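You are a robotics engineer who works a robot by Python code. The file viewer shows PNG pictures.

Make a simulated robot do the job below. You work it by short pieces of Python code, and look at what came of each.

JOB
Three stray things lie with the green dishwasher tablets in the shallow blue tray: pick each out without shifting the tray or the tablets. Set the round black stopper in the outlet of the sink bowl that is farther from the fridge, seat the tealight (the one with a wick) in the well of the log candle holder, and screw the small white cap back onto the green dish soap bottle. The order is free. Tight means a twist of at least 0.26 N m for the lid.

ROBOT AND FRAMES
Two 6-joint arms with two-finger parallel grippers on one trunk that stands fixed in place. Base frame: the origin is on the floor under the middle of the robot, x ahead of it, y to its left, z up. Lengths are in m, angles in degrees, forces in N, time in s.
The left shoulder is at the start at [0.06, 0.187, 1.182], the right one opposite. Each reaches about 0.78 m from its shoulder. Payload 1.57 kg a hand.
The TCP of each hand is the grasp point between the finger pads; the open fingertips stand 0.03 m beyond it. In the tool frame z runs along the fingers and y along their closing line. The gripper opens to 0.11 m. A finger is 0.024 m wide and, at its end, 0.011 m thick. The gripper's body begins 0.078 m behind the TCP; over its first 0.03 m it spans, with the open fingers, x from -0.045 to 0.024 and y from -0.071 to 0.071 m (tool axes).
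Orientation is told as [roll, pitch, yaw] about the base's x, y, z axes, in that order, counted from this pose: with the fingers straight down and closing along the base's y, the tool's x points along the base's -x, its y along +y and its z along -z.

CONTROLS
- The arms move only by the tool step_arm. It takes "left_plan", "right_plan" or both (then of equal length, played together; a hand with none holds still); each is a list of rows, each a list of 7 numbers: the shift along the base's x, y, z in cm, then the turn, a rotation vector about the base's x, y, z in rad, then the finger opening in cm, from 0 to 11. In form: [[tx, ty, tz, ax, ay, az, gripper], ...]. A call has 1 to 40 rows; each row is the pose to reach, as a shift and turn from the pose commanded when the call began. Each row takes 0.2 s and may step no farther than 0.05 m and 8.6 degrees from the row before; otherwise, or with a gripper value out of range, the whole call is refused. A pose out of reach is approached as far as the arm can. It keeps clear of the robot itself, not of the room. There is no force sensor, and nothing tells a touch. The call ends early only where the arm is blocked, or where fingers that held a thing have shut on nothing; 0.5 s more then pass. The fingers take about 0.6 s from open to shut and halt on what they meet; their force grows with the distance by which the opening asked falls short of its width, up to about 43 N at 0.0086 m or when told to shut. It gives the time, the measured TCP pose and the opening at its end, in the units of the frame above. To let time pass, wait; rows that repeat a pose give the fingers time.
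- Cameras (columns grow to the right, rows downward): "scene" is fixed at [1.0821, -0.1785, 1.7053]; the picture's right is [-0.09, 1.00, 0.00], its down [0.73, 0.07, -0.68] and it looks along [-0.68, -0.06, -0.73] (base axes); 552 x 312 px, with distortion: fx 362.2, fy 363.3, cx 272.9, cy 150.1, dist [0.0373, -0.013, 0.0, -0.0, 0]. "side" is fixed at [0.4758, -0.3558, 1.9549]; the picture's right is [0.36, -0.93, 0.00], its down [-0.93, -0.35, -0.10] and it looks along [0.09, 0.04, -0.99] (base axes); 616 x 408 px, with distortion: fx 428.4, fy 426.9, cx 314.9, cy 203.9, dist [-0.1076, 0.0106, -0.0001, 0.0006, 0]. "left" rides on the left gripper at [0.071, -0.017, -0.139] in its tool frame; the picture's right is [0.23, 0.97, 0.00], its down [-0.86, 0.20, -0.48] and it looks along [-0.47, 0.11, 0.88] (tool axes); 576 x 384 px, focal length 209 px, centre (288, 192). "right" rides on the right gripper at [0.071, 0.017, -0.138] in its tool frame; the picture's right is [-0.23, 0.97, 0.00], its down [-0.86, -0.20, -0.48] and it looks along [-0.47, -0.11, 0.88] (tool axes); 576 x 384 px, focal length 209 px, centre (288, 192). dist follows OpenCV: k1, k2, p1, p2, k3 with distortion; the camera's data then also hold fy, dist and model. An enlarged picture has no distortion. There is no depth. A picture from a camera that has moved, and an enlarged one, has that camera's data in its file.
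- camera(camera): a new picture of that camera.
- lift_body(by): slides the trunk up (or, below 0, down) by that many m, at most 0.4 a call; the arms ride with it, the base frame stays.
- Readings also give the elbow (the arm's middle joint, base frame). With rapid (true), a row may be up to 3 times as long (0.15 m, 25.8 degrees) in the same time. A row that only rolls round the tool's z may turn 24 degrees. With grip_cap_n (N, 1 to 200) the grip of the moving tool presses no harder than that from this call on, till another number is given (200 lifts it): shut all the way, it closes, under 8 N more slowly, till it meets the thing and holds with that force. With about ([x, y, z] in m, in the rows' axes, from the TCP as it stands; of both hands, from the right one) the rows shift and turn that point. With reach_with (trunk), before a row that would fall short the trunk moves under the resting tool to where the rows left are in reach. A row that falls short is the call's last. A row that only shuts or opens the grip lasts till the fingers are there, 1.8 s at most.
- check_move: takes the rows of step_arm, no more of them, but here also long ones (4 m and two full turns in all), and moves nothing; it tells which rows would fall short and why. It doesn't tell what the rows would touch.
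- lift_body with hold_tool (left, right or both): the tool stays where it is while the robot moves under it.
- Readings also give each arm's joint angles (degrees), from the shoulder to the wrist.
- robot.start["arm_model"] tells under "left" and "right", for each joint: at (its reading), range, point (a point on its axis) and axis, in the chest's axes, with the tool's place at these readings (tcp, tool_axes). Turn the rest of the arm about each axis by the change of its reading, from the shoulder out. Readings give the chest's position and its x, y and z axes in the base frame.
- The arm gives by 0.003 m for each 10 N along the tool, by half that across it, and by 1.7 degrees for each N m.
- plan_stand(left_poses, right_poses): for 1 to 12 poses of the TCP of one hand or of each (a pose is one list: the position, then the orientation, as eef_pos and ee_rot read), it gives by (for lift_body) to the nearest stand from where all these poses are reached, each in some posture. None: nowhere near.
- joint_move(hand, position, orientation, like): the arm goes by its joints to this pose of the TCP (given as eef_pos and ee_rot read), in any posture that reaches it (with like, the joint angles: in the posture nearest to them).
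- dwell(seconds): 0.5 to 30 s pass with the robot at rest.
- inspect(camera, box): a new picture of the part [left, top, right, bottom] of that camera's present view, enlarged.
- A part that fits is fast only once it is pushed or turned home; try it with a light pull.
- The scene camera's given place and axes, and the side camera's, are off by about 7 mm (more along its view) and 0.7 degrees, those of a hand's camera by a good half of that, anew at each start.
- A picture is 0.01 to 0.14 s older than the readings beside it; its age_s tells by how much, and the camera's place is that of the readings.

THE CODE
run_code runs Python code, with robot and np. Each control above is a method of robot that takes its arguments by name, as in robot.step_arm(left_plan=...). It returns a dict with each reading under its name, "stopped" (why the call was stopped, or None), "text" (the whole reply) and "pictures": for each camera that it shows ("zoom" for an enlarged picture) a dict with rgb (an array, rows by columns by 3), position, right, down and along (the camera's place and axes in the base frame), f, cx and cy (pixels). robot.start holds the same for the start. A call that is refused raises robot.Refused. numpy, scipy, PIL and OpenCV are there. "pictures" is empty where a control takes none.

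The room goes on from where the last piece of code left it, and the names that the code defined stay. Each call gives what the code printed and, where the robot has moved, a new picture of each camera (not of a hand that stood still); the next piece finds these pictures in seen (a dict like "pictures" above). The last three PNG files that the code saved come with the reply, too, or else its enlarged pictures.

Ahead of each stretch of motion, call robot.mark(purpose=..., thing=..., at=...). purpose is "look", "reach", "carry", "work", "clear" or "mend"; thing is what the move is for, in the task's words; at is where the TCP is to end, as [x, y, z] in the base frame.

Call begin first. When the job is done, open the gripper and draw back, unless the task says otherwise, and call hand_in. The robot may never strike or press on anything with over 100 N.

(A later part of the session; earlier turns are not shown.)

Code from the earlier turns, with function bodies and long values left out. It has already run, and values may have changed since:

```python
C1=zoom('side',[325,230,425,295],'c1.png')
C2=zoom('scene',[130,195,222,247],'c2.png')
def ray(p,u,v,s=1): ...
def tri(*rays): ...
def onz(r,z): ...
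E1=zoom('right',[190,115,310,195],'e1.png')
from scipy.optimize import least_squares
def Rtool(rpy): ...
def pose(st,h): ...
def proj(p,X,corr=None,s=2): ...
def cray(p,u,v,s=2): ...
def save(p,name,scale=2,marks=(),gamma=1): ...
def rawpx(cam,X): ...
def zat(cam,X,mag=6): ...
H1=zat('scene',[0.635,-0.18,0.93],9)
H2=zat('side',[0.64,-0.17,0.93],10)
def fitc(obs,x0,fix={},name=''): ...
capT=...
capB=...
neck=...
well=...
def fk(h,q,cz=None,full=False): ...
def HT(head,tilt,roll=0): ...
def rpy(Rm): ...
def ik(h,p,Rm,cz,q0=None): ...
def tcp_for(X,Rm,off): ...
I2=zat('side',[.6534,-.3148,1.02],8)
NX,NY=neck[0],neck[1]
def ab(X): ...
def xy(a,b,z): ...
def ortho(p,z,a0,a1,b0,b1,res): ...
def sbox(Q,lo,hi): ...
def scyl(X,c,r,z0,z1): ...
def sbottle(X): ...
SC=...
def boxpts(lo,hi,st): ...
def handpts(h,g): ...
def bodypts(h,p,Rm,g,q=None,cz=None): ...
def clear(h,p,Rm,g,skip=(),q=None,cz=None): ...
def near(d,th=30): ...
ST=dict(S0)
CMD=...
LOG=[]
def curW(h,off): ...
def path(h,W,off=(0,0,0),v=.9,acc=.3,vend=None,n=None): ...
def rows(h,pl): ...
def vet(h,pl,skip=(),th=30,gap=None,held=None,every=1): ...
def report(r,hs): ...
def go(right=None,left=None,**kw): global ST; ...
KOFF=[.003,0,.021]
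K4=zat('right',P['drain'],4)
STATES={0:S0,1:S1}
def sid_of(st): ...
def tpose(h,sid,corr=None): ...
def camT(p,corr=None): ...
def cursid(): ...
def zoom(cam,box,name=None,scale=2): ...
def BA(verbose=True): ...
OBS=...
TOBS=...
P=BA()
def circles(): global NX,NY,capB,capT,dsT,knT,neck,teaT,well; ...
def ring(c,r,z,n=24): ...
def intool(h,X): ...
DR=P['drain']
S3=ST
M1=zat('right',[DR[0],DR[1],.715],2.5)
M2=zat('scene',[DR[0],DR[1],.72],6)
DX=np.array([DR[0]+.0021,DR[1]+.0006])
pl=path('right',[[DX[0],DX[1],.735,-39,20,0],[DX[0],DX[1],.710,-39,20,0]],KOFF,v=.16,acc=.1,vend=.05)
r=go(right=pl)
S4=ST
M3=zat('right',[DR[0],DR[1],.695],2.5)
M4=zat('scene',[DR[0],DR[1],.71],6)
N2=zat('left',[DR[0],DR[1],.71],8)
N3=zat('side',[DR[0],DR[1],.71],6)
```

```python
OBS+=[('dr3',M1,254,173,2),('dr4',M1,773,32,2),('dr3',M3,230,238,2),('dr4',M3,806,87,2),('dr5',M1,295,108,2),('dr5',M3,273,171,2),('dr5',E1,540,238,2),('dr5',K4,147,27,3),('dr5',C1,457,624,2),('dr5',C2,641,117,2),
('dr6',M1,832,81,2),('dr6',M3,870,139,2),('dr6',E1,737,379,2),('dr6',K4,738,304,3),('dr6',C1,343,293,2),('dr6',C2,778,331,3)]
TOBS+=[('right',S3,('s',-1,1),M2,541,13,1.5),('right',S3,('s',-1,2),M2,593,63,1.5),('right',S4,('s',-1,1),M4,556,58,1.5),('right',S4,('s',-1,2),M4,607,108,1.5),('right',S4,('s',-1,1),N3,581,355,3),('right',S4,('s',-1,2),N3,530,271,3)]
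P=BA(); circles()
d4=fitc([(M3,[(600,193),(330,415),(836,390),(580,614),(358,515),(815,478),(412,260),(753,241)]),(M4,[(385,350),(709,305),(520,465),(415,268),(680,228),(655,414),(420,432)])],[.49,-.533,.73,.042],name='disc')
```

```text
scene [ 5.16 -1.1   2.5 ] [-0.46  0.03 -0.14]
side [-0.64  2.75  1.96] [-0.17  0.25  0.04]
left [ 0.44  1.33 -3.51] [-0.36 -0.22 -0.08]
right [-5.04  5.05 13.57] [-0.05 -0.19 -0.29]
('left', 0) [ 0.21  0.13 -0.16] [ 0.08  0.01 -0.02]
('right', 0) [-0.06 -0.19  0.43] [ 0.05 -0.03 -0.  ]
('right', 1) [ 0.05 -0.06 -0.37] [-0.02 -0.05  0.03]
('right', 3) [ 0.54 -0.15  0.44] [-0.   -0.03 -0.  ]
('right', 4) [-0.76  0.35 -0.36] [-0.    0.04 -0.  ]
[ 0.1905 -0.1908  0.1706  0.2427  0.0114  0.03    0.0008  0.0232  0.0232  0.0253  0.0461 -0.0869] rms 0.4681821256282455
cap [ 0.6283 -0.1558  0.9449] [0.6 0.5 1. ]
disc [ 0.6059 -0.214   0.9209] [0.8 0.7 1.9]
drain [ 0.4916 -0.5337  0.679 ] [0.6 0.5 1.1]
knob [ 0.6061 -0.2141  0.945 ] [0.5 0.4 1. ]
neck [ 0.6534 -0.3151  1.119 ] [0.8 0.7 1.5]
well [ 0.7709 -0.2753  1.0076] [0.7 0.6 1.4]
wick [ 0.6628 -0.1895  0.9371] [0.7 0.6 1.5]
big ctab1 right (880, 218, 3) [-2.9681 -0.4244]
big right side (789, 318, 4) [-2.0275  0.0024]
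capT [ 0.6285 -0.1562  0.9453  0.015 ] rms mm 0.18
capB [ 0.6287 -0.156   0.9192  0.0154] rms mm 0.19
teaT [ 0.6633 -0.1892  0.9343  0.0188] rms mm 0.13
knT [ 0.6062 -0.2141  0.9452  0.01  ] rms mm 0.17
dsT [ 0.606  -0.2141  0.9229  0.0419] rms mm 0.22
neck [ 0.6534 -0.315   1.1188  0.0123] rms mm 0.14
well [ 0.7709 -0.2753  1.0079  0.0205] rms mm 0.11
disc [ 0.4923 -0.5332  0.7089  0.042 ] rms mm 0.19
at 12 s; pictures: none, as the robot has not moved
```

```python
pl=path('right',[[DX[0],DX[1],.727,-39,20,0]],KOFF,v=.2,acc=.1)
pl+=[pl[-1],dict(pl[-1],g=.038)]
robot.mark(purpose='clear',thing='round black stopper',at=[float(x) for x in pl[-1]['p']])
r=go(right=pl); S5=ST
M5=zat('right',[DR[0],DR[1],.695],2.5); save(M5,'m1.png',2,[ring(DR,.042,.7088)],gamma=.7)
M6=zat('scene',[DR[0],DR[1],.71],6); save(M6,'m2.png',2,[ring(DR,.042,.7088)],gamma=.7)
```

```text
right tcp [ 0.489  -0.5303  0.7493] err mm [-1.2 -0.1  1.5] fk err [-2.6  2.   2.3] rot err [ 0.   0.  -0.1] gap 0.0385 [38.5, 87.5, 0.0, 56.1, -0.6, 16.3, 1.1]
t 13.7 stopped None chest [0.0021, -0.0011, 1.1813]
at 14 s; pictures: scene, right, left, side, m1.png, m2.png
```

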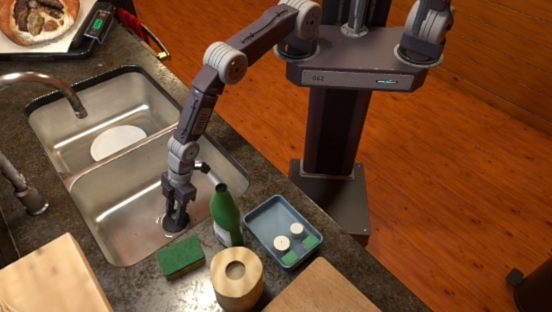

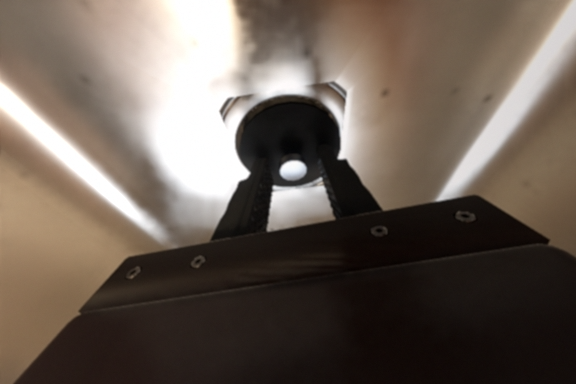

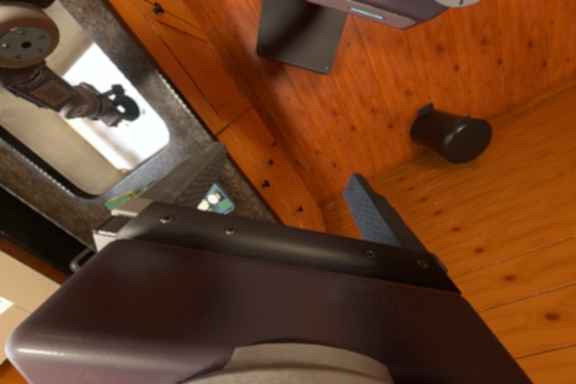

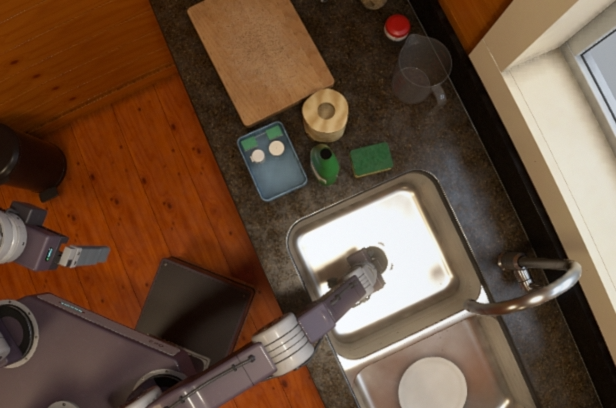

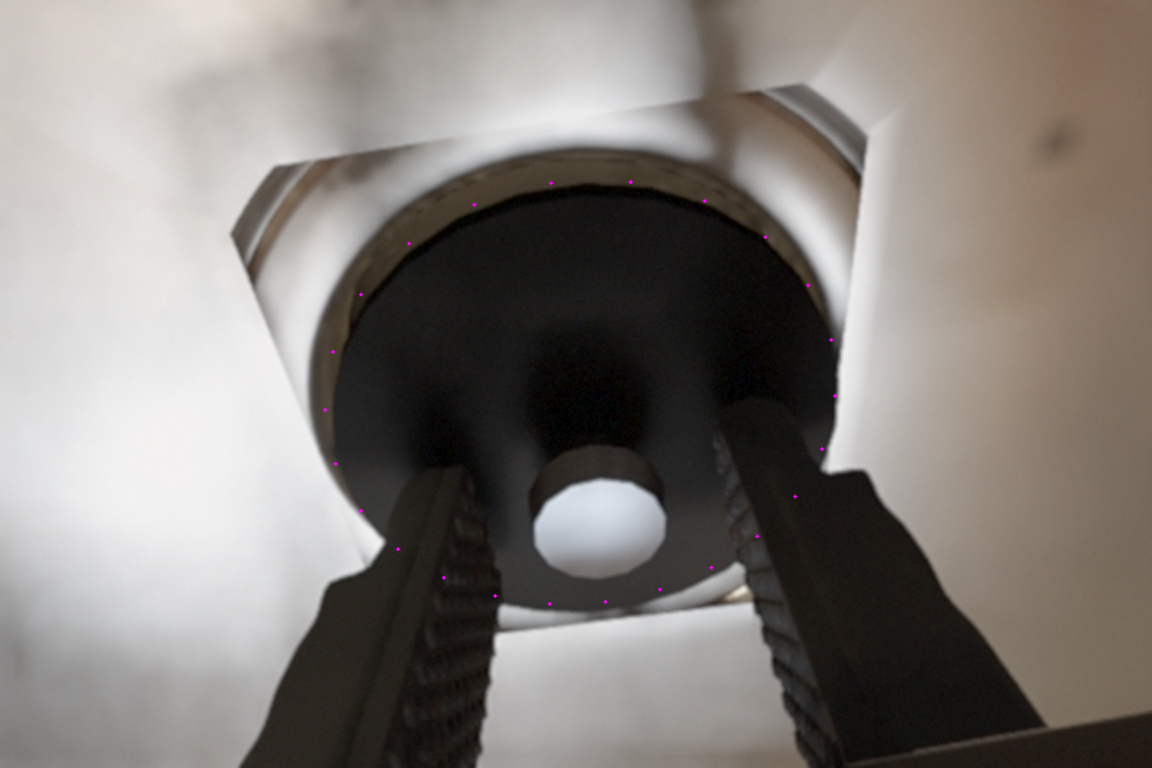

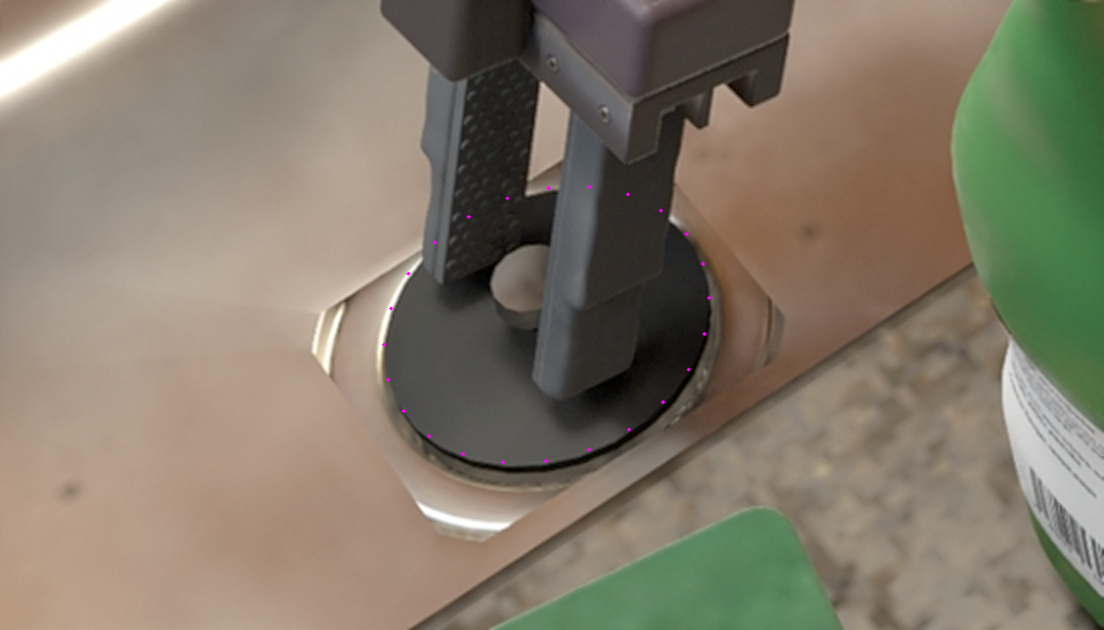

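```python
from scipy.spatial.distance import cdist
def handpts(h,g):
    L=[]
    for s in(1,-1):
        for lo,hi,st in(([-.012,g/2,0],[.012,g/2+.011,.03],.004),([-.013,g/2,-.1],[.013,g/2+.017,0],.009)):
            L.append(boxpts(lo,hi,st)*[1,s,1])
    L.append(boxpts([-.025,-.058,-.135],[.025,.058,-.078],.012)); L.append(boxpts([-.045,-.02,-.13],[-.024,.02,-.075],.012))
    Pp=np.concatenate(L); r=np.zeros(len(Pp))
    ex=[[0,0,z] for z in np.arange(-.16,-.25,-.02)]+[[.08,.02 if h=='right' else -.02,-.152]]
    return np.concatenate([Pp,ex]),np.r_[r,[.045]*(len(ex)-1),.028]
def between(pr,pL):
    n=max(len(pr),len(pL)); pr=pr+[pr[-1]]*(n-len(pr)); pL=pL+[pL[-1]]*(n-len(pL))
    q={h:ST[h+'_joint angles'] for h in CMD}; cz=ST['chest position'][2]; out=[]
    for a,b in zip(pr,pL):
        B={}
        for h,w in(('right',a),('left',b)):
            Rm=HT(w['hd'],w['tl']); q[h],e=ik(h,w['p'],Rm,cz,q[h]); B[h]=bodypts(h,w['p'],Rm,max(w['g'],.03 if h=='right' else .08),q[h],cz)
        out.append(int(1000*(cdist(B['right'][0],B['left'][0])-B['right'][1][:,None]-B['left'][1][None]).min()))
    print('between arms',out)
SC['stop']=lambda X:np.minimum(scyl(X,DR,.042,.70,.71),scyl(X,DR,.0106,.70,.7315))
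SC['tab1']=lambda X:sbox(ab(X),[.362,.5945,.917],[.388,.630,.9308]); SC['tab2']=lambda X:sbox(ab(X),[.362,.529,.917],[.388,.5645,.9308])
CORNER=[.0114,0,.03]
c0=curW('right',CORNER); print(c0)
CG=np.array([capT[0],capT[1],.932])
pr=path('right',[[c0[0],c0[1],.85,-39,20,.038],[.495,-.48,.97,-35,22,.038],[.53,-.33,1.025,-29,30,.038],[.59,-.195,1.02,-29,41,.038],[CG[0],CG[1],.965,-30,45,.038]],CORNER)
vet('right',pr,th=40)
pL=path('left',[[.55,.15,1.25,-5,48,.11]],v=.7)
vet('left',pL,every=3)
between(pr,pL)
```

```text
[  0.4898  -0.5299   0.7157 -39.      20.       0.038 ]
0 [ 0.49  -0.53   0.755] -39 20 0.038 [38. 87. 55. -1. 18.  1.]  {'counter': 19.8, 'stop': 6.6} 
1 [ 0.49  -0.53   0.777] -39 20 0.038 [38. 83. 60. -1. 17.  1.]  {'counter': 25.0, 'stop': 15.0} 
2 [ 0.49  -0.53   0.814] -39 20 0.038 [38. 76. 66. -1. 18.  1.]  {'counter': 25.0} 
3 [ 0.49  -0.53   0.858] -39 20 0.038 [38. 68. 71. -0. 20.  1.]  {'counter': 31.4} 
4 [ 0.49  -0.528  0.902] -39 20 0.038 [38. 62. 75. -0. 24.  1.]  {} 
5 [ 0.491 -0.516  0.945] -38 21 0.038 [37. 54. 79. -0. 26.  1.]  {} 
6 [ 0.493 -0.495  0.984] -36 21 0.038 [35. 47. 84. -1. 27.  1.]  {} 
7 [ 0.497 -0.464  1.014] -34 23 0.038 [32. 40. 90. -2. 26.  4.]  {} 
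8 [ 0.503 -0.425  1.035] -32 25 0.038 [27. 35. 96. -5. 24.  9.]  {} 
9 [ 0.512 -0.384  1.049] -30 27 0.038 [ 22.  31. 101. -10.  22.  18.]  {} 
10 [ 0.522 -0.341  1.056] -29 29 0.038 [ 15.  28. 105. -21.  19.  32.]  {} 
11 [ 0.534 -0.298  1.056] -29 32 0.038 [  8.  28. 107. -38.  18.  55.]  {} 
12 [ 0.549 -0.256  1.055] -29 35 0.038 [  0.  29. 108. -56.  20.  78.]  {} 
13 [ 0.566 -0.216  1.053] -29 39 0.038 [ -7.  32. 105. -67.  23.  95.]  {} 
14 [ 0.588 -0.179  1.045] -29 42 0.038 [-13.  38. 100. -73.  28. 105.]  {} 
15 [ 0.605 -0.16   1.018] -30 44 0.038 [-16.  44.  95. -79.  30. 113.]  {} 
16 [ 0.614 -0.152  1.   ] -30 45 0.038 [-17.  49.  92. -81.  31. 116.]  {'tray': 30.1, 'cap': 25.6} 
17 [ 0.617 -0.15   0.994] -30 45 0.038 [-17.  50.  90. -82.  31. 117.]  {'tray': 24.1, 'tab2': 33.8, 'cap': 19.9} 
right hand would fall short: row 17, 18 (row 17: the arm would meet the other arm; short by 0.019 m and 1.0 degrees; the last pose is in reach with the trunk moved by 0.15 m; with reach_with the robot looks for a place from which the rows are in reach)
0 [0.349 0.007 1.326] 0 1 0.11 [-32.  17.  52.  -1. 111.  32.]  {} 
3 [0.411 0.051 1.303] -2 16 0.11 [-25.   8.  72.  -6.  86.  23.]  {} 
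6 [0.483 0.103 1.275] -3 32 0.11 [-15.   3.  91.  -8.  54.  14.]  {} 
9 [0.545 0.147 1.252] -5 47 0.11 [ -5.   5. 102.   0.  25.  -0.]  {} 
10 [0.55 0.15 1.25] -5 48 0.11 [ -4.   6. 103.   2.  23.  -2.]  {} 
every row is in reach
between arms [250, 260, 270, 272, 273, 274, 274, 274, 274, 274, 274, 274, 230, 185, 145, 129, 124, 124]
at 14 s; pictures: scene, side
```

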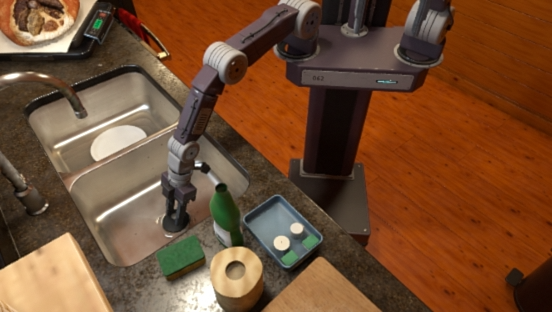

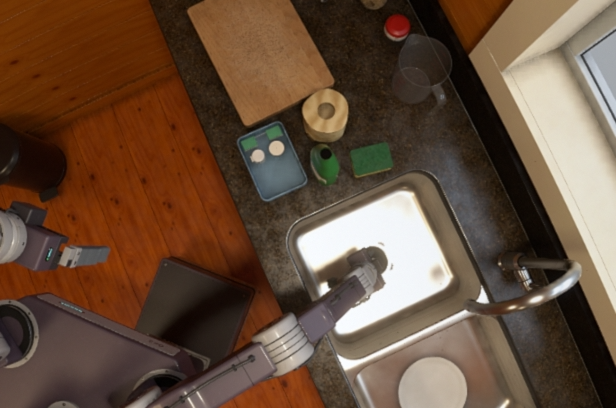

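```python
pr=path('right',[[c0[0],c0[1],.85,-39,20,.038],[.495,-.48,.97,-34,21,.038],[.535,-.32,1.03,-27,27,.038],[.595,-.195,1.025,-29,39,.038],[CG[0],CG[1],.962,-30,45,.038]],CORNER)
pL=path('left',[[.58,.11,1.22,-8.5,50,.11]],v=.6)
between(pr,pL)
def chk(pr,pL):
    n=max(len(pr),len(pL)); print(robot.check_move(right_plan=rows('right',pr+[pr[-1]]*(n-len(pr))),left_plan=rows('left',pL+[pL[-1]]*(n-len(pL))))['text'])
chk(pr,pL)
def WP(X,hd,tl,g,off): return dict(p=tcp_for(X,HT(hd,tl),off),hd=hd,tl=tl,g=g)
for z,tl,o in((1.04,80,.015),(1.04,80,.01),(1.03,78,.015)):
    hold=WP([NX,NY,z],-40.3,tl,.11,[0,0,o])
    print(z,tl,o,ik('left',hold['p'],HT(-40.3,tl),1.181))
    R_=[pr[5],pr[8],WP([NX,NY,1.15],20,45,.03,CORNER),WP([NX,NY,1.15],36,45,.03,CORNER),WP([NX,NY,1.13],36,45,.03,CORNER)]+[WP([NX,NY,1.125],hd,45,.03,CORNER) for hd in(0,-30,-45,-55,-62,-66)]
    L_=[pL[-1],pL[-1],WP([.58,-.2,1.08],-36.7,70,.11,[0,0,0]),hold]
    chk(R_,L_); between(R_,L_)
```

```text
between arms [249, 258, 270, 271, 272, 273, 273, 274, 274, 274, 274, 249, 200, 151, 107, 94, 93, 93]
every row is in reach
1.04 80 0.015 (array([-40.2,  83.9,   0. ,  35.5,  -0.1, -19.4,   0.1]), 0.0)
every row is in reach
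between arms [274, 274, 102, 74, 63, 62, 59, 63, 68, 66, 59]
1.04 80 0.01 (array([-40.2,  87.1,   0. ,  28.7,  -0.2, -15.7,   0.2]), 0.0)
every row is in reach
between arms [274, 274, 102, 71, 59, 59, 59, 64, 65, 63, 62]
1.03 78 0.015 (array([-40.2,  85. ,   0. ,  33.2,  -0.2, -16.2,   0.2]), 0.0)
every row is in reach
between arms [274, 274, 102, 78, 64, 66, 61, 66, 71, 69, 62]
at 14 s; pictures: scene, side
```

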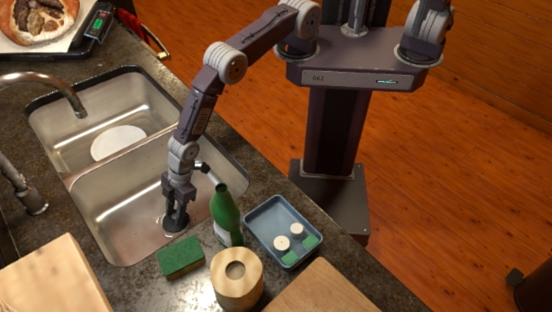

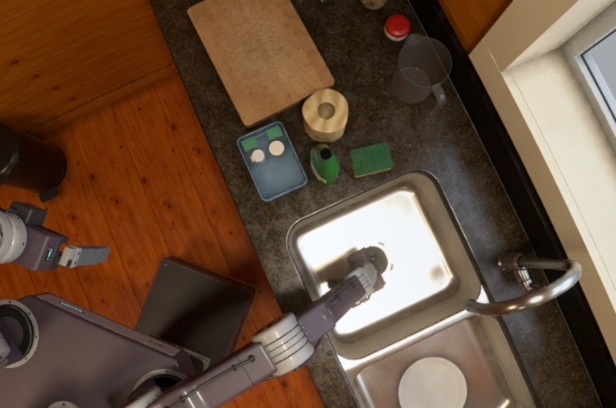

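```python
print([min(clear('right',w['p'],HT(w['hd'],w['tl']),w['g']).items(),key=lambda kv:kv[1]) for w in pr])
robot.mark(purpose='reach',thing='small white cap',at=[float(x) for x in tcp_for(CG,HT(-30,45),CORNER)])
r=go(right=pr,left=pL); S6=ST
def tips(h,sid=None,dz=0):
    sid=cursid() if sid is None else sid
    t,Rm=tpose(h,sid); g=STATES[sid][h+'_finger_gap']/2+.0008
    return np.array([t+Rm@[a*.0114,b*g,.03]+[0,0,dz] for a in(1,-1) for b in(1,-1)])
O1=zat('right',[capT[0],capT[1],.945],3); save(O1,'o1.png',2,[ring(capT,.015,capT[2]),ring(capB,.0154,capB[2]),tips('right')],gamma=.7)
O2=zat('scene',[capT[0],capT[1],.965],5); save(O2,'o2.png',2,[tips('right')],gamma=.7)
O3=zat('side',[capT[0]-.02,capT[1],.965],6); save(O3,'o3.png',2,[tips('right')],gamma=.7)
```

```text
[('stop', 6.6), ('stop', 15.5), ('counter', 25.0), ('counter', 32.9), ('counter', 77.5), ('counter', 107.7), ('counter', 107.4), ('counter', 85.4), ('counter', 90.9), ('bottle', 69.7), ('bottle', 52.4), ('bottle', 51.8), ('bottle', 55.4), ('bottle', 63.5), ('cap', 72.0), ('cap', 42.7), ('cap', 23.2), ('cap', 16.9)]
right tcp [ 0.6159 -0.1493  0.9917] err mm [-1.2  0.3  0.4] fk err [-2.1  0.6  0.5] rot err [0.04 0.21 0.03] gap 0.0385 [-17.0, 50.2, 0.0, 90.9, -82.3, 31.4, 118.2]
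left tcp [0.5805 0.1097 1.2197] err mm [ 0.5 -0.3 -0.3] fk err [-1.4  0.4  0.4] rot err [0.03 0.2  0.3 ] gap 0.1101 [-8.5, 12.8, 0.0, 102.2, -0.5, 15.0, 0.7]
t 18.4 stopped None chest [0.002, 0.0006, 1.1809]
at 18 s; pictures: scene, right, left, side, o1.png, o2.png, o3.png
```

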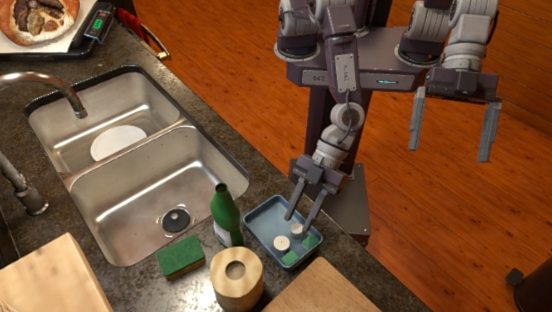

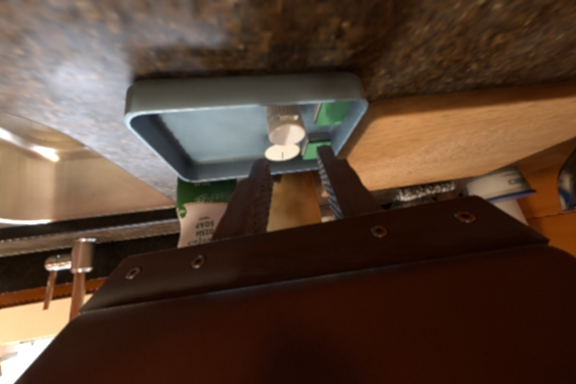

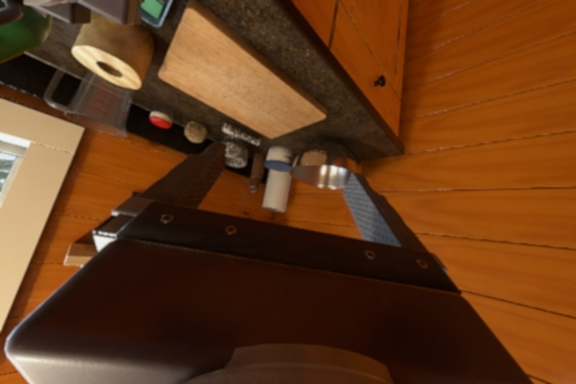

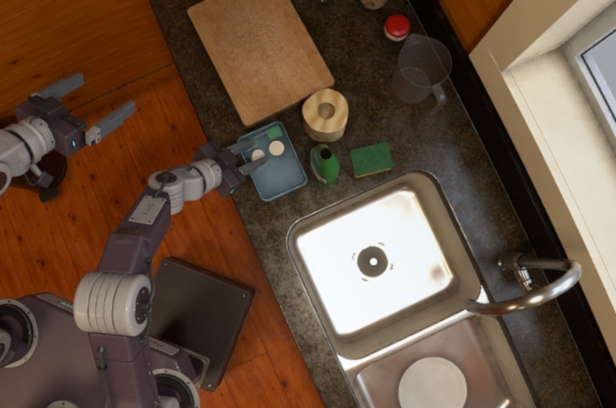

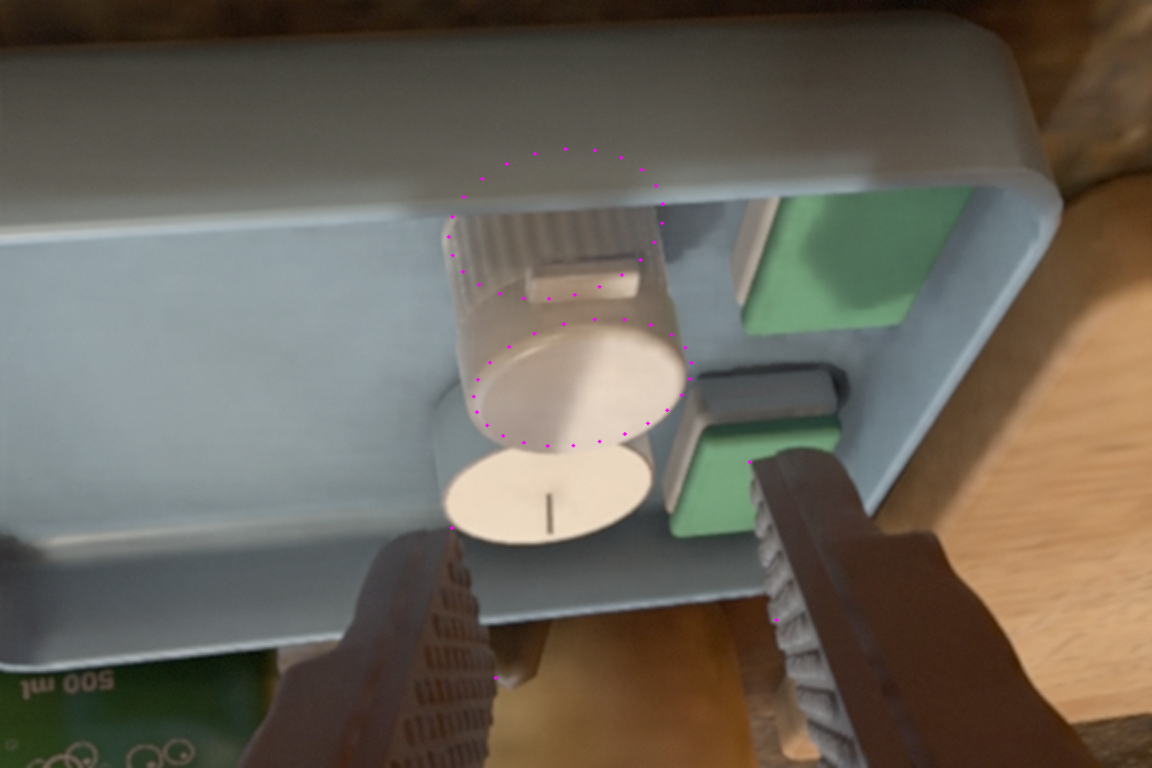

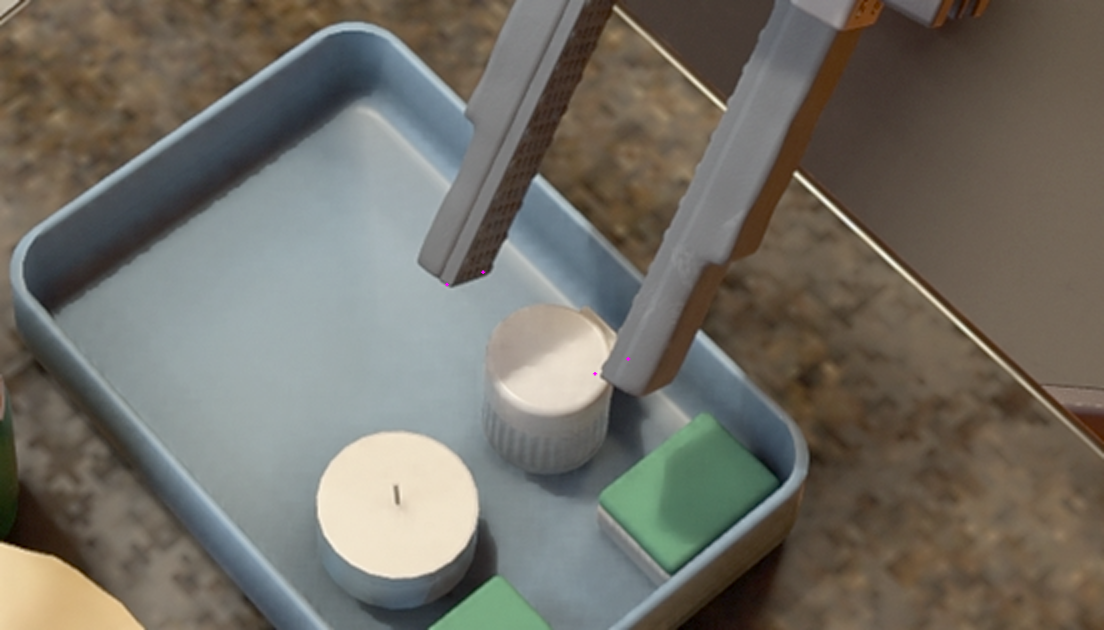

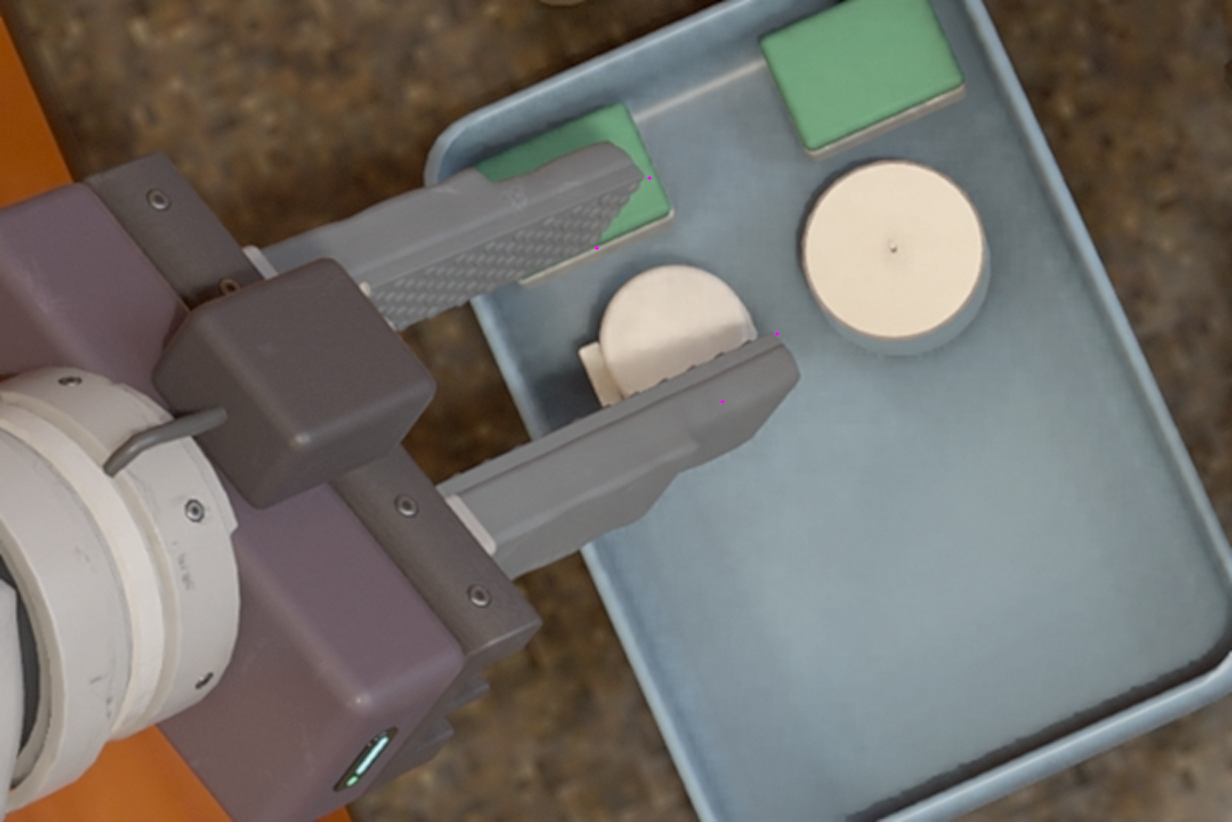

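```python
TOBS+=[('right',S6,('s',-1,2),O3,158,199,2),('right',S6,('s',-1,-1),O3,406,506,2),('right',S6,('s',-1,-2),O3,479,595,2),('right',S6,(-1,-1),O2,451,287,2),('right',S6,(-1,1),O2,601,376,2)]
OBS+=[('wtop',O1,550,534,2),('wtop',O2,396,485,1.5),('wtop',H1,461,455,2),('wtop',H2,820,277,3),('wbot',O1,548,493,2),('wbot',O2,398,504,1.5),('wbot',H1,464,491,2),('wbot',H2,824,286,3),
('tab2b',O1,746,334,3),('tab2a',O1,899,325,3),('tab1c',O1,671,537,3),('tab1a',O1,841,426,3),('tab1b',O1,706,431,3)]
P=BA(); circles()
t,Rm=tpose('right',cursid()); print('corner',t+Rm@CORNER,'cmd',curW('right',CORNER)); print({k:ab(P[k]) for k in P if k[:3]=='tab'})
O4=zat('left',well[:3],5); save(O4,'o4.png',2,[ring(well,well[3],well[2])],gamma=.9)
O5=zat('side',tpose('left',cursid())[0]-[.05,0,-.04],5); save(O5,'o5.png',2,[tips('left')],gamma=.7)
O6=zat('scene',tpose('left',cursid())[0]-[.03,0,-.03],3.2); save(O6,'o6.png',2,[tips('left')],gamma=.7)
```

```text
scene [ 4.91 -1.99  2.76] [-0.49  0.04 -0.13]
side [-0.6   3.06  1.86] [-0.16  0.25  0.07]
left [ 0.48  1.49 -3.79] [-0.36 -0.23 -0.07]
right [-5.04  5.22 13.29] [-0.04 -0.18 -0.28]
('left', 0) [ 0.29 -0.12 -0.05] [ 0.09  0.   -0.03]
('right', 0) [-0.15 -0.24  0.38] [ 0.05 -0.04 -0.01]
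('right', 1) [ 0.02 -0.24 -0.16] [-0.02 -0.07  0.01]
('right', 3) [ 0.5  -0.23  0.52] [-0.01 -0.04 -0.  ]
('right', 4) [-0.79  0.25 -0.27] [-0.    0.03 -0.  ]
('right', 6) [ 0.09  0.85 -0.45] [0.   0.02 0.02]
[ 0.1907 -0.1904  0.1706  0.2431  0.0113  0.0296  0.0008  0.0233  0.0232  0.0253  0.046  -0.0873] rms 0.48865945092583324
cap [ 0.6282 -0.156   0.9455] [0.5 0.4 0.9]
disc [ 0.6058 -0.2142  0.9215] [0.8 0.7 1.9]
drain [ 0.4915 -0.5338  0.6795] [0.6 0.5 1.1]
knob [ 0.606  -0.2142  0.9455] [0.5 0.4 0.9]
neck [ 0.6532 -0.3153  1.1196] [0.8 0.7 1.5]
wbot [ 0.6631 -0.1894  0.9343] [0.5 0.4 0.8]
well [ 0.7707 -0.2755  1.0082] [0.6 0.6 1.2]
wick [ 0.6627 -0.1897  0.9378] [0.7 0.6 1.4]
wtop [ 0.6624 -0.19    0.9423] [0.5 0.4 0.8]
big ctab1 right (880, 218, 3) [-3.0695 -0.3226]
big right side (789, 318, 4) [-2.0769 -0.0407]
capT [ 0.6284 -0.1564  0.9459  0.015 ] rms mm 0.17
capB [ 0.6286 -0.1562  0.9198  0.0154] rms mm 0.17
teaT [ 0.6631 -0.1894  0.935   0.0188] rms mm 0.13
knT [ 0.606  -0.2143  0.9457  0.01  ] rms mm 0.16
dsT [ 0.6059 -0.2143  0.9235  0.0419] rms mm 0.22
neck [ 0.6532 -0.3152  1.1193  0.0123] rms mm 0.13
well [ 0.7706 -0.2755  1.0085  0.0205] rms mm 0.13
corner [ 0.6273 -0.155   0.9619] cmd [  0.6285  -0.1562   0.962  -30.      45.       0.038 ]
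{'tab1a': array([0.3872, 0.5957, 0.9304]), 'tab1b': array([0.3625, 0.595 , 0.9296]), 'tab1c': array([0.3622, 0.6302, 0.9314]), 'tab2a': array([0.387 , 0.5648, 0.9315]), 'tab2b': array([0.3625, 0.5641, 0.9313]), 'tab2c': array([0.3622, 0.5298, 0.9314]), 'tab2d': array([0.3868, 0.5297, 0.9315])}
at 18 s; pictures: o4.png, o5.png, o6.png
```

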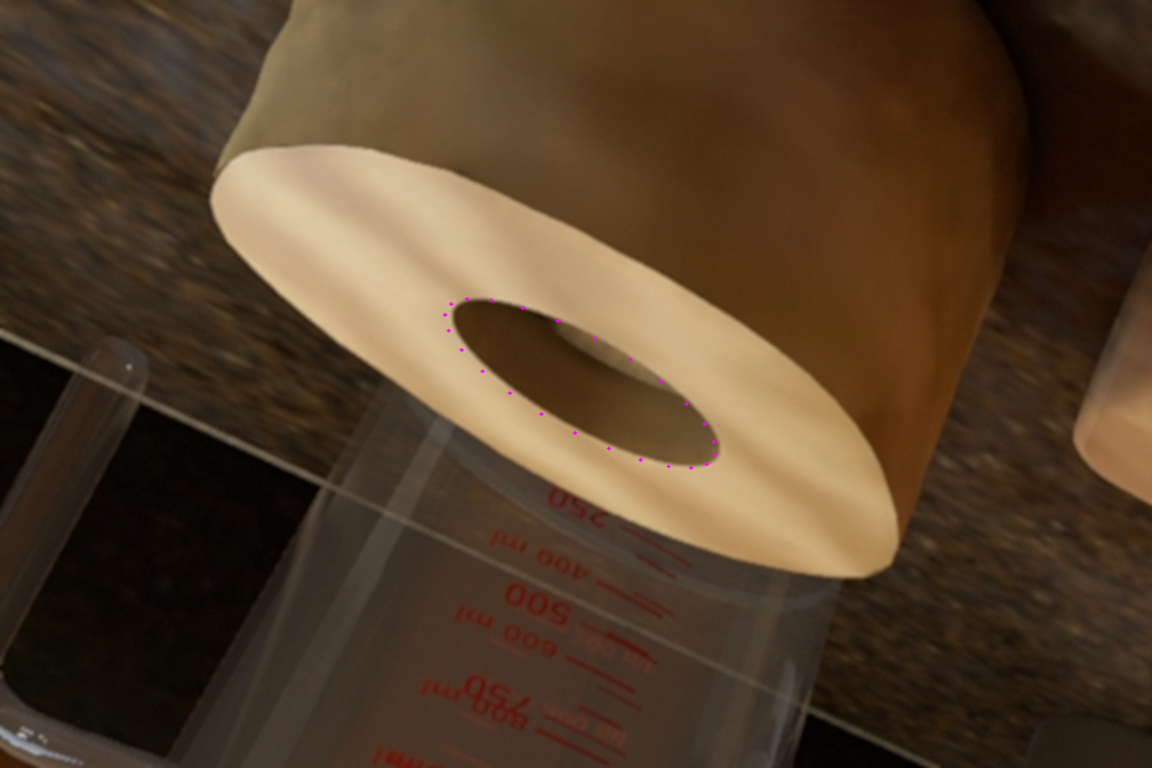

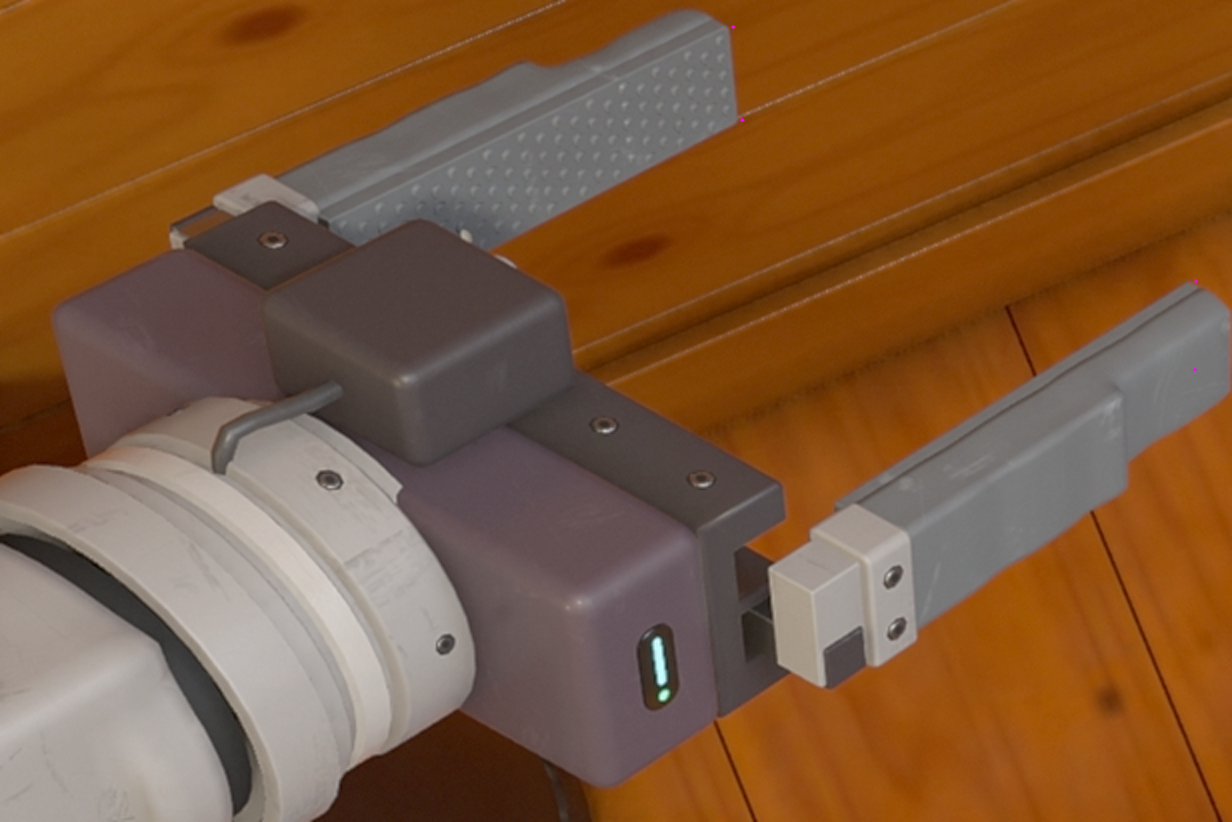

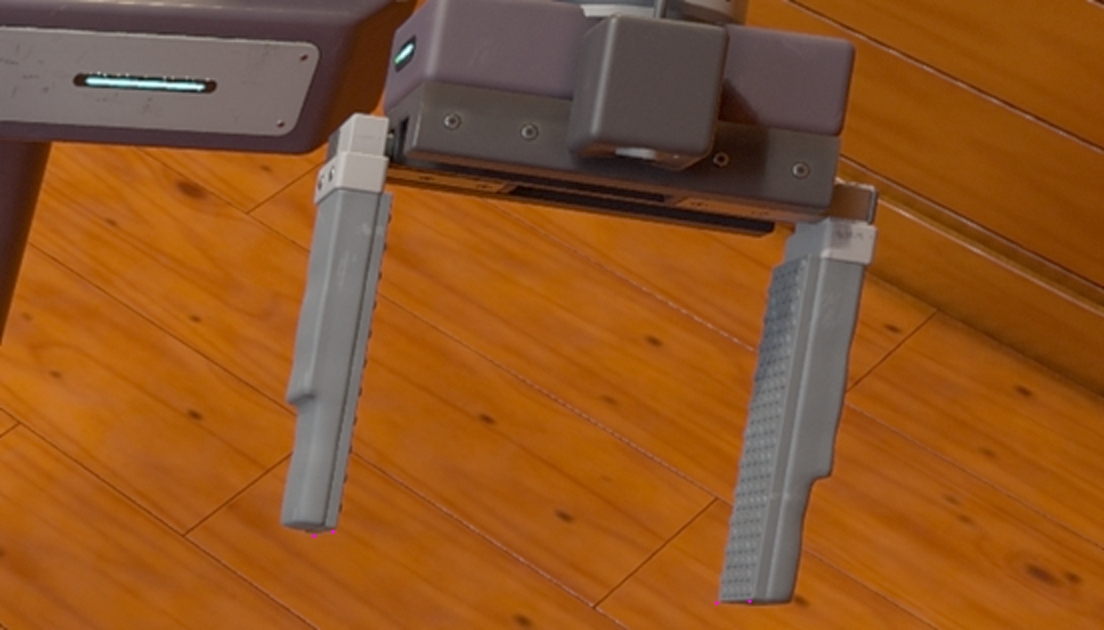

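```python
TOBS+=[('left',S6,('s',-1,2),O5,272,240,2),('left',S6,('s',-1,-1),O5,603,425,2),('left',S6,('s',-1,-2),O5,700,479,2),('left',S6,(-1,1),O5,730,27,2),('left',S6,(1,1),O5,738,119,2),
('left',S6,('s',-1,-2),O6,452,121,1.5),('left',S6,('s',-1,-1),O6,529,132,1.5),('left',S6,('s',-1,1),O6,721,159,1.5),('left',S6,('s',-1,2),O6,800,170,1.5),('left',S6,(-1,1),O6,720,602,2)]
P=BA(False); circles()
t,Rm=tpose('right',cursid()); ERR=t+Rm@CORNER-curW('right',CORNER)[:3]; print('err',ERR,P['tab2b'],P['tool'])
CG=np.array([capT[0]-.0003,capT[1]-.0003,P['tab2b'][2]+.0013])-ERR
pl=path('right',[[*CG,-30,45,.038]],CORNER,v=.3,acc=.15,vend=.1)
pl+=[pl[-1],dict(pl[-1],g=0.)]
r=go(right=pl,grip_cap_n=25); S7=ST
Q1=zat('right',[capT[0],capT[1],.935],3.5); save(Q1,'o1.png',2,[ring(capT,.015,capT[2]),tips('right')],gamma=.7)
Q2=zat('scene',[capT[0],capT[1],.945],6); save(Q2,'o2.png',2,[ring(capT,.015,capT[2]),tips('right')]+[P[k] for k in P if k[:3]=='tab'],gamma=.7)
```

```text
capT [ 0.6283 -0.1564  0.946   0.015 ] rms mm 0.18
capB [ 0.6285 -0.1562  0.9201  0.0155] rms mm 0.18
teaT [ 0.6631 -0.1894  0.9351  0.0188] rms mm 0.14
knT [ 0.606  -0.2142  0.9459  0.01  ] rms mm 0.14
dsT [ 0.6058 -0.2143  0.9237  0.0419] rms mm 0.21
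neck [ 0.6532 -0.3152  1.1195  0.0123] rms mm 0.14
well [ 0.7705 -0.2755  1.0085  0.0205] rms mm 0.11
err [-0.0012  0.001  -0.0001] [ 0.6551 -0.1426  0.9313] [ 0.0113  0.0296  0.0009  0.0234  0.0234  0.0252  0.046  -0.0878]
right tcp [ 0.6178 -0.15    0.9623] err mm [-0.   1.1  0.3] fk err [-2.1  0.8  1.2] rot err [ 0.03  0.33 -0.04] gap 0.0301 [-16.8, 54.4, 0.0, 89.9, -87.4, 31.0, 124.0]
t 20.7 stopped None chest [0.0021, 0.0006, 1.1809]
at 21 s; pictures: scene, right, side, o1.png, o2.png
```

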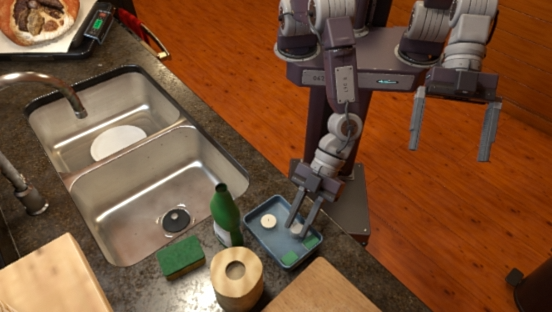

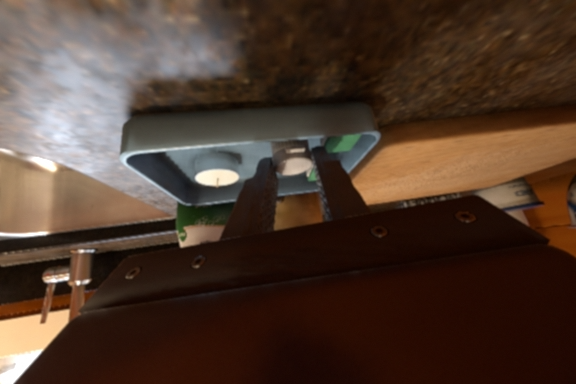

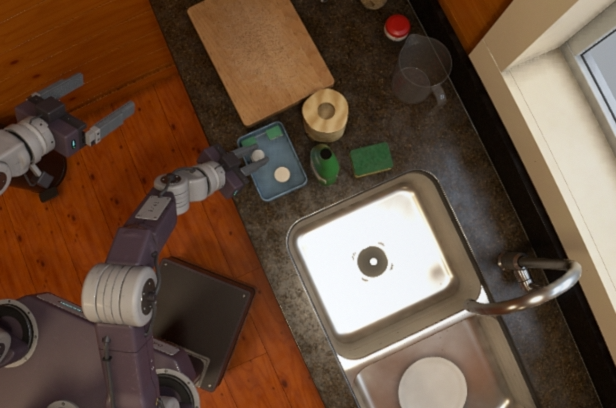

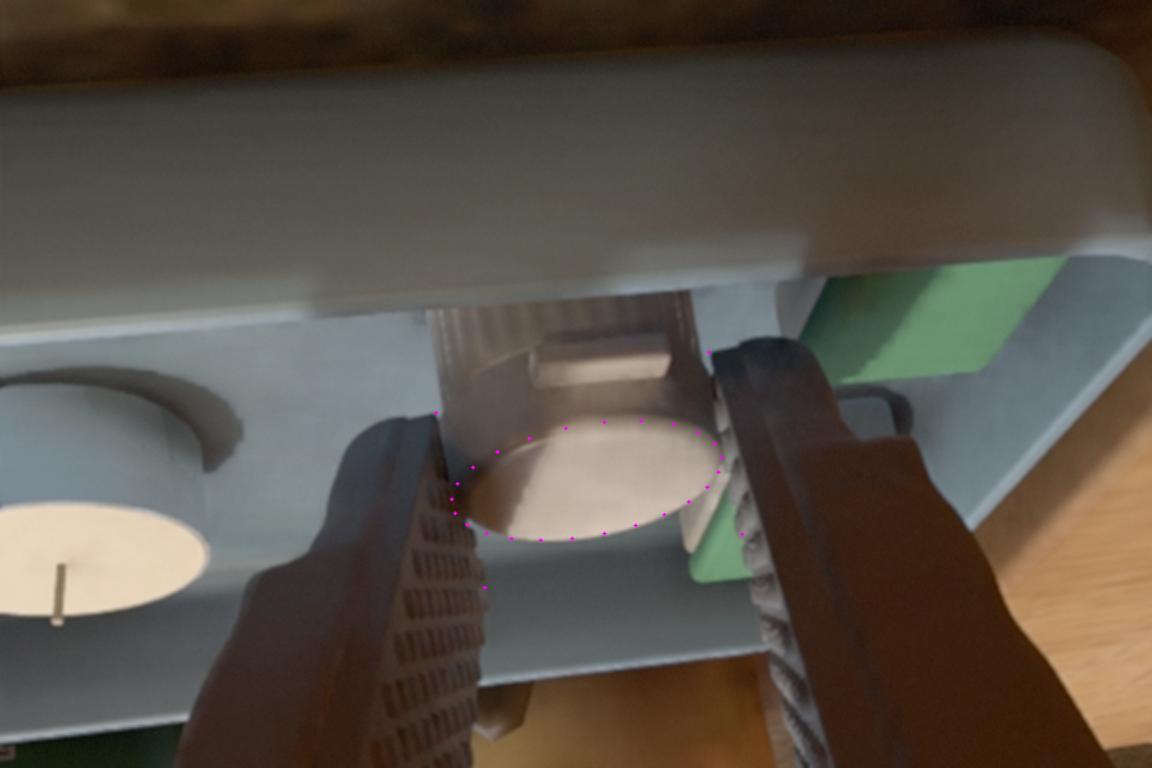

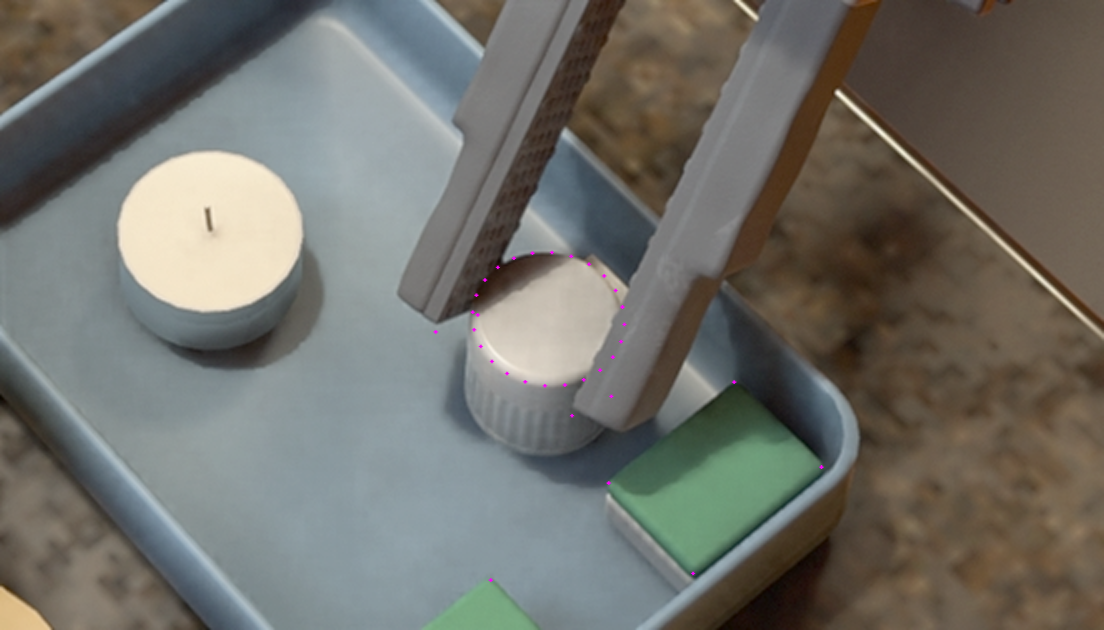

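```python
R1=zat('side',[.68,-.27,.98],4); save(R1,'r1.png',2,[ring(neck,neck[3],neck[2]),ring(well,well[3],well[2])]+[P[k] for k in P if k[:3]=='tab'],gamma=.8)
R2=zat('side',[.61,-.19,.94],6); save(R2,'r2.png',2,[tips('right')],gamma=.8)
out=[(393,290),(400,235),(440,175),(510,127),(575,113),(640,128),(690,172),(775,295),(820,390),(848,510),(835,590),(790,640),(720,682),(640,695),(570,660),(500,580),(440,470),(403,385)]
for z in (1.03,1.04,1.05):
    Q=np.array([onz(cray(I2,u,v),z)[:2] for u,v in out])
    def rs(x):
        c,s=np.cos(x[2]),np.sin(x[2]); d=Q-x[:2]; u=d@[c,s]; v=d@[-s,c]
        return ((np.abs(u/x[3])**x[5]+np.abs(v/x[4])**x[5])**(1/x[5])-1)*.03
    s=least_squares(rs,[NX,NY,.8,.04,.025,2.3],x_scale=[.001,.001,.02,.001,.001,.1]); print(z,s.x,np.degrees(s.x[2]),np.std(s.fun))
```

```text
1.03 [ 0.6537 -0.315   0.7885  0.0409  0.0261  2.5522] 45.18024597519749 0.00031464549007078913
1.04 [ 0.6517 -0.3154  0.7885  0.0404  0.0258  2.5522] 45.18022619202663 0.0003146454901887569
1.05 [ 0.6498 -0.3159  0.7885  0.04    0.0255  2.5522] 45.18026258205776 0.0003146454900106402
at 21 s; pictures: r1.png, r2.png
```

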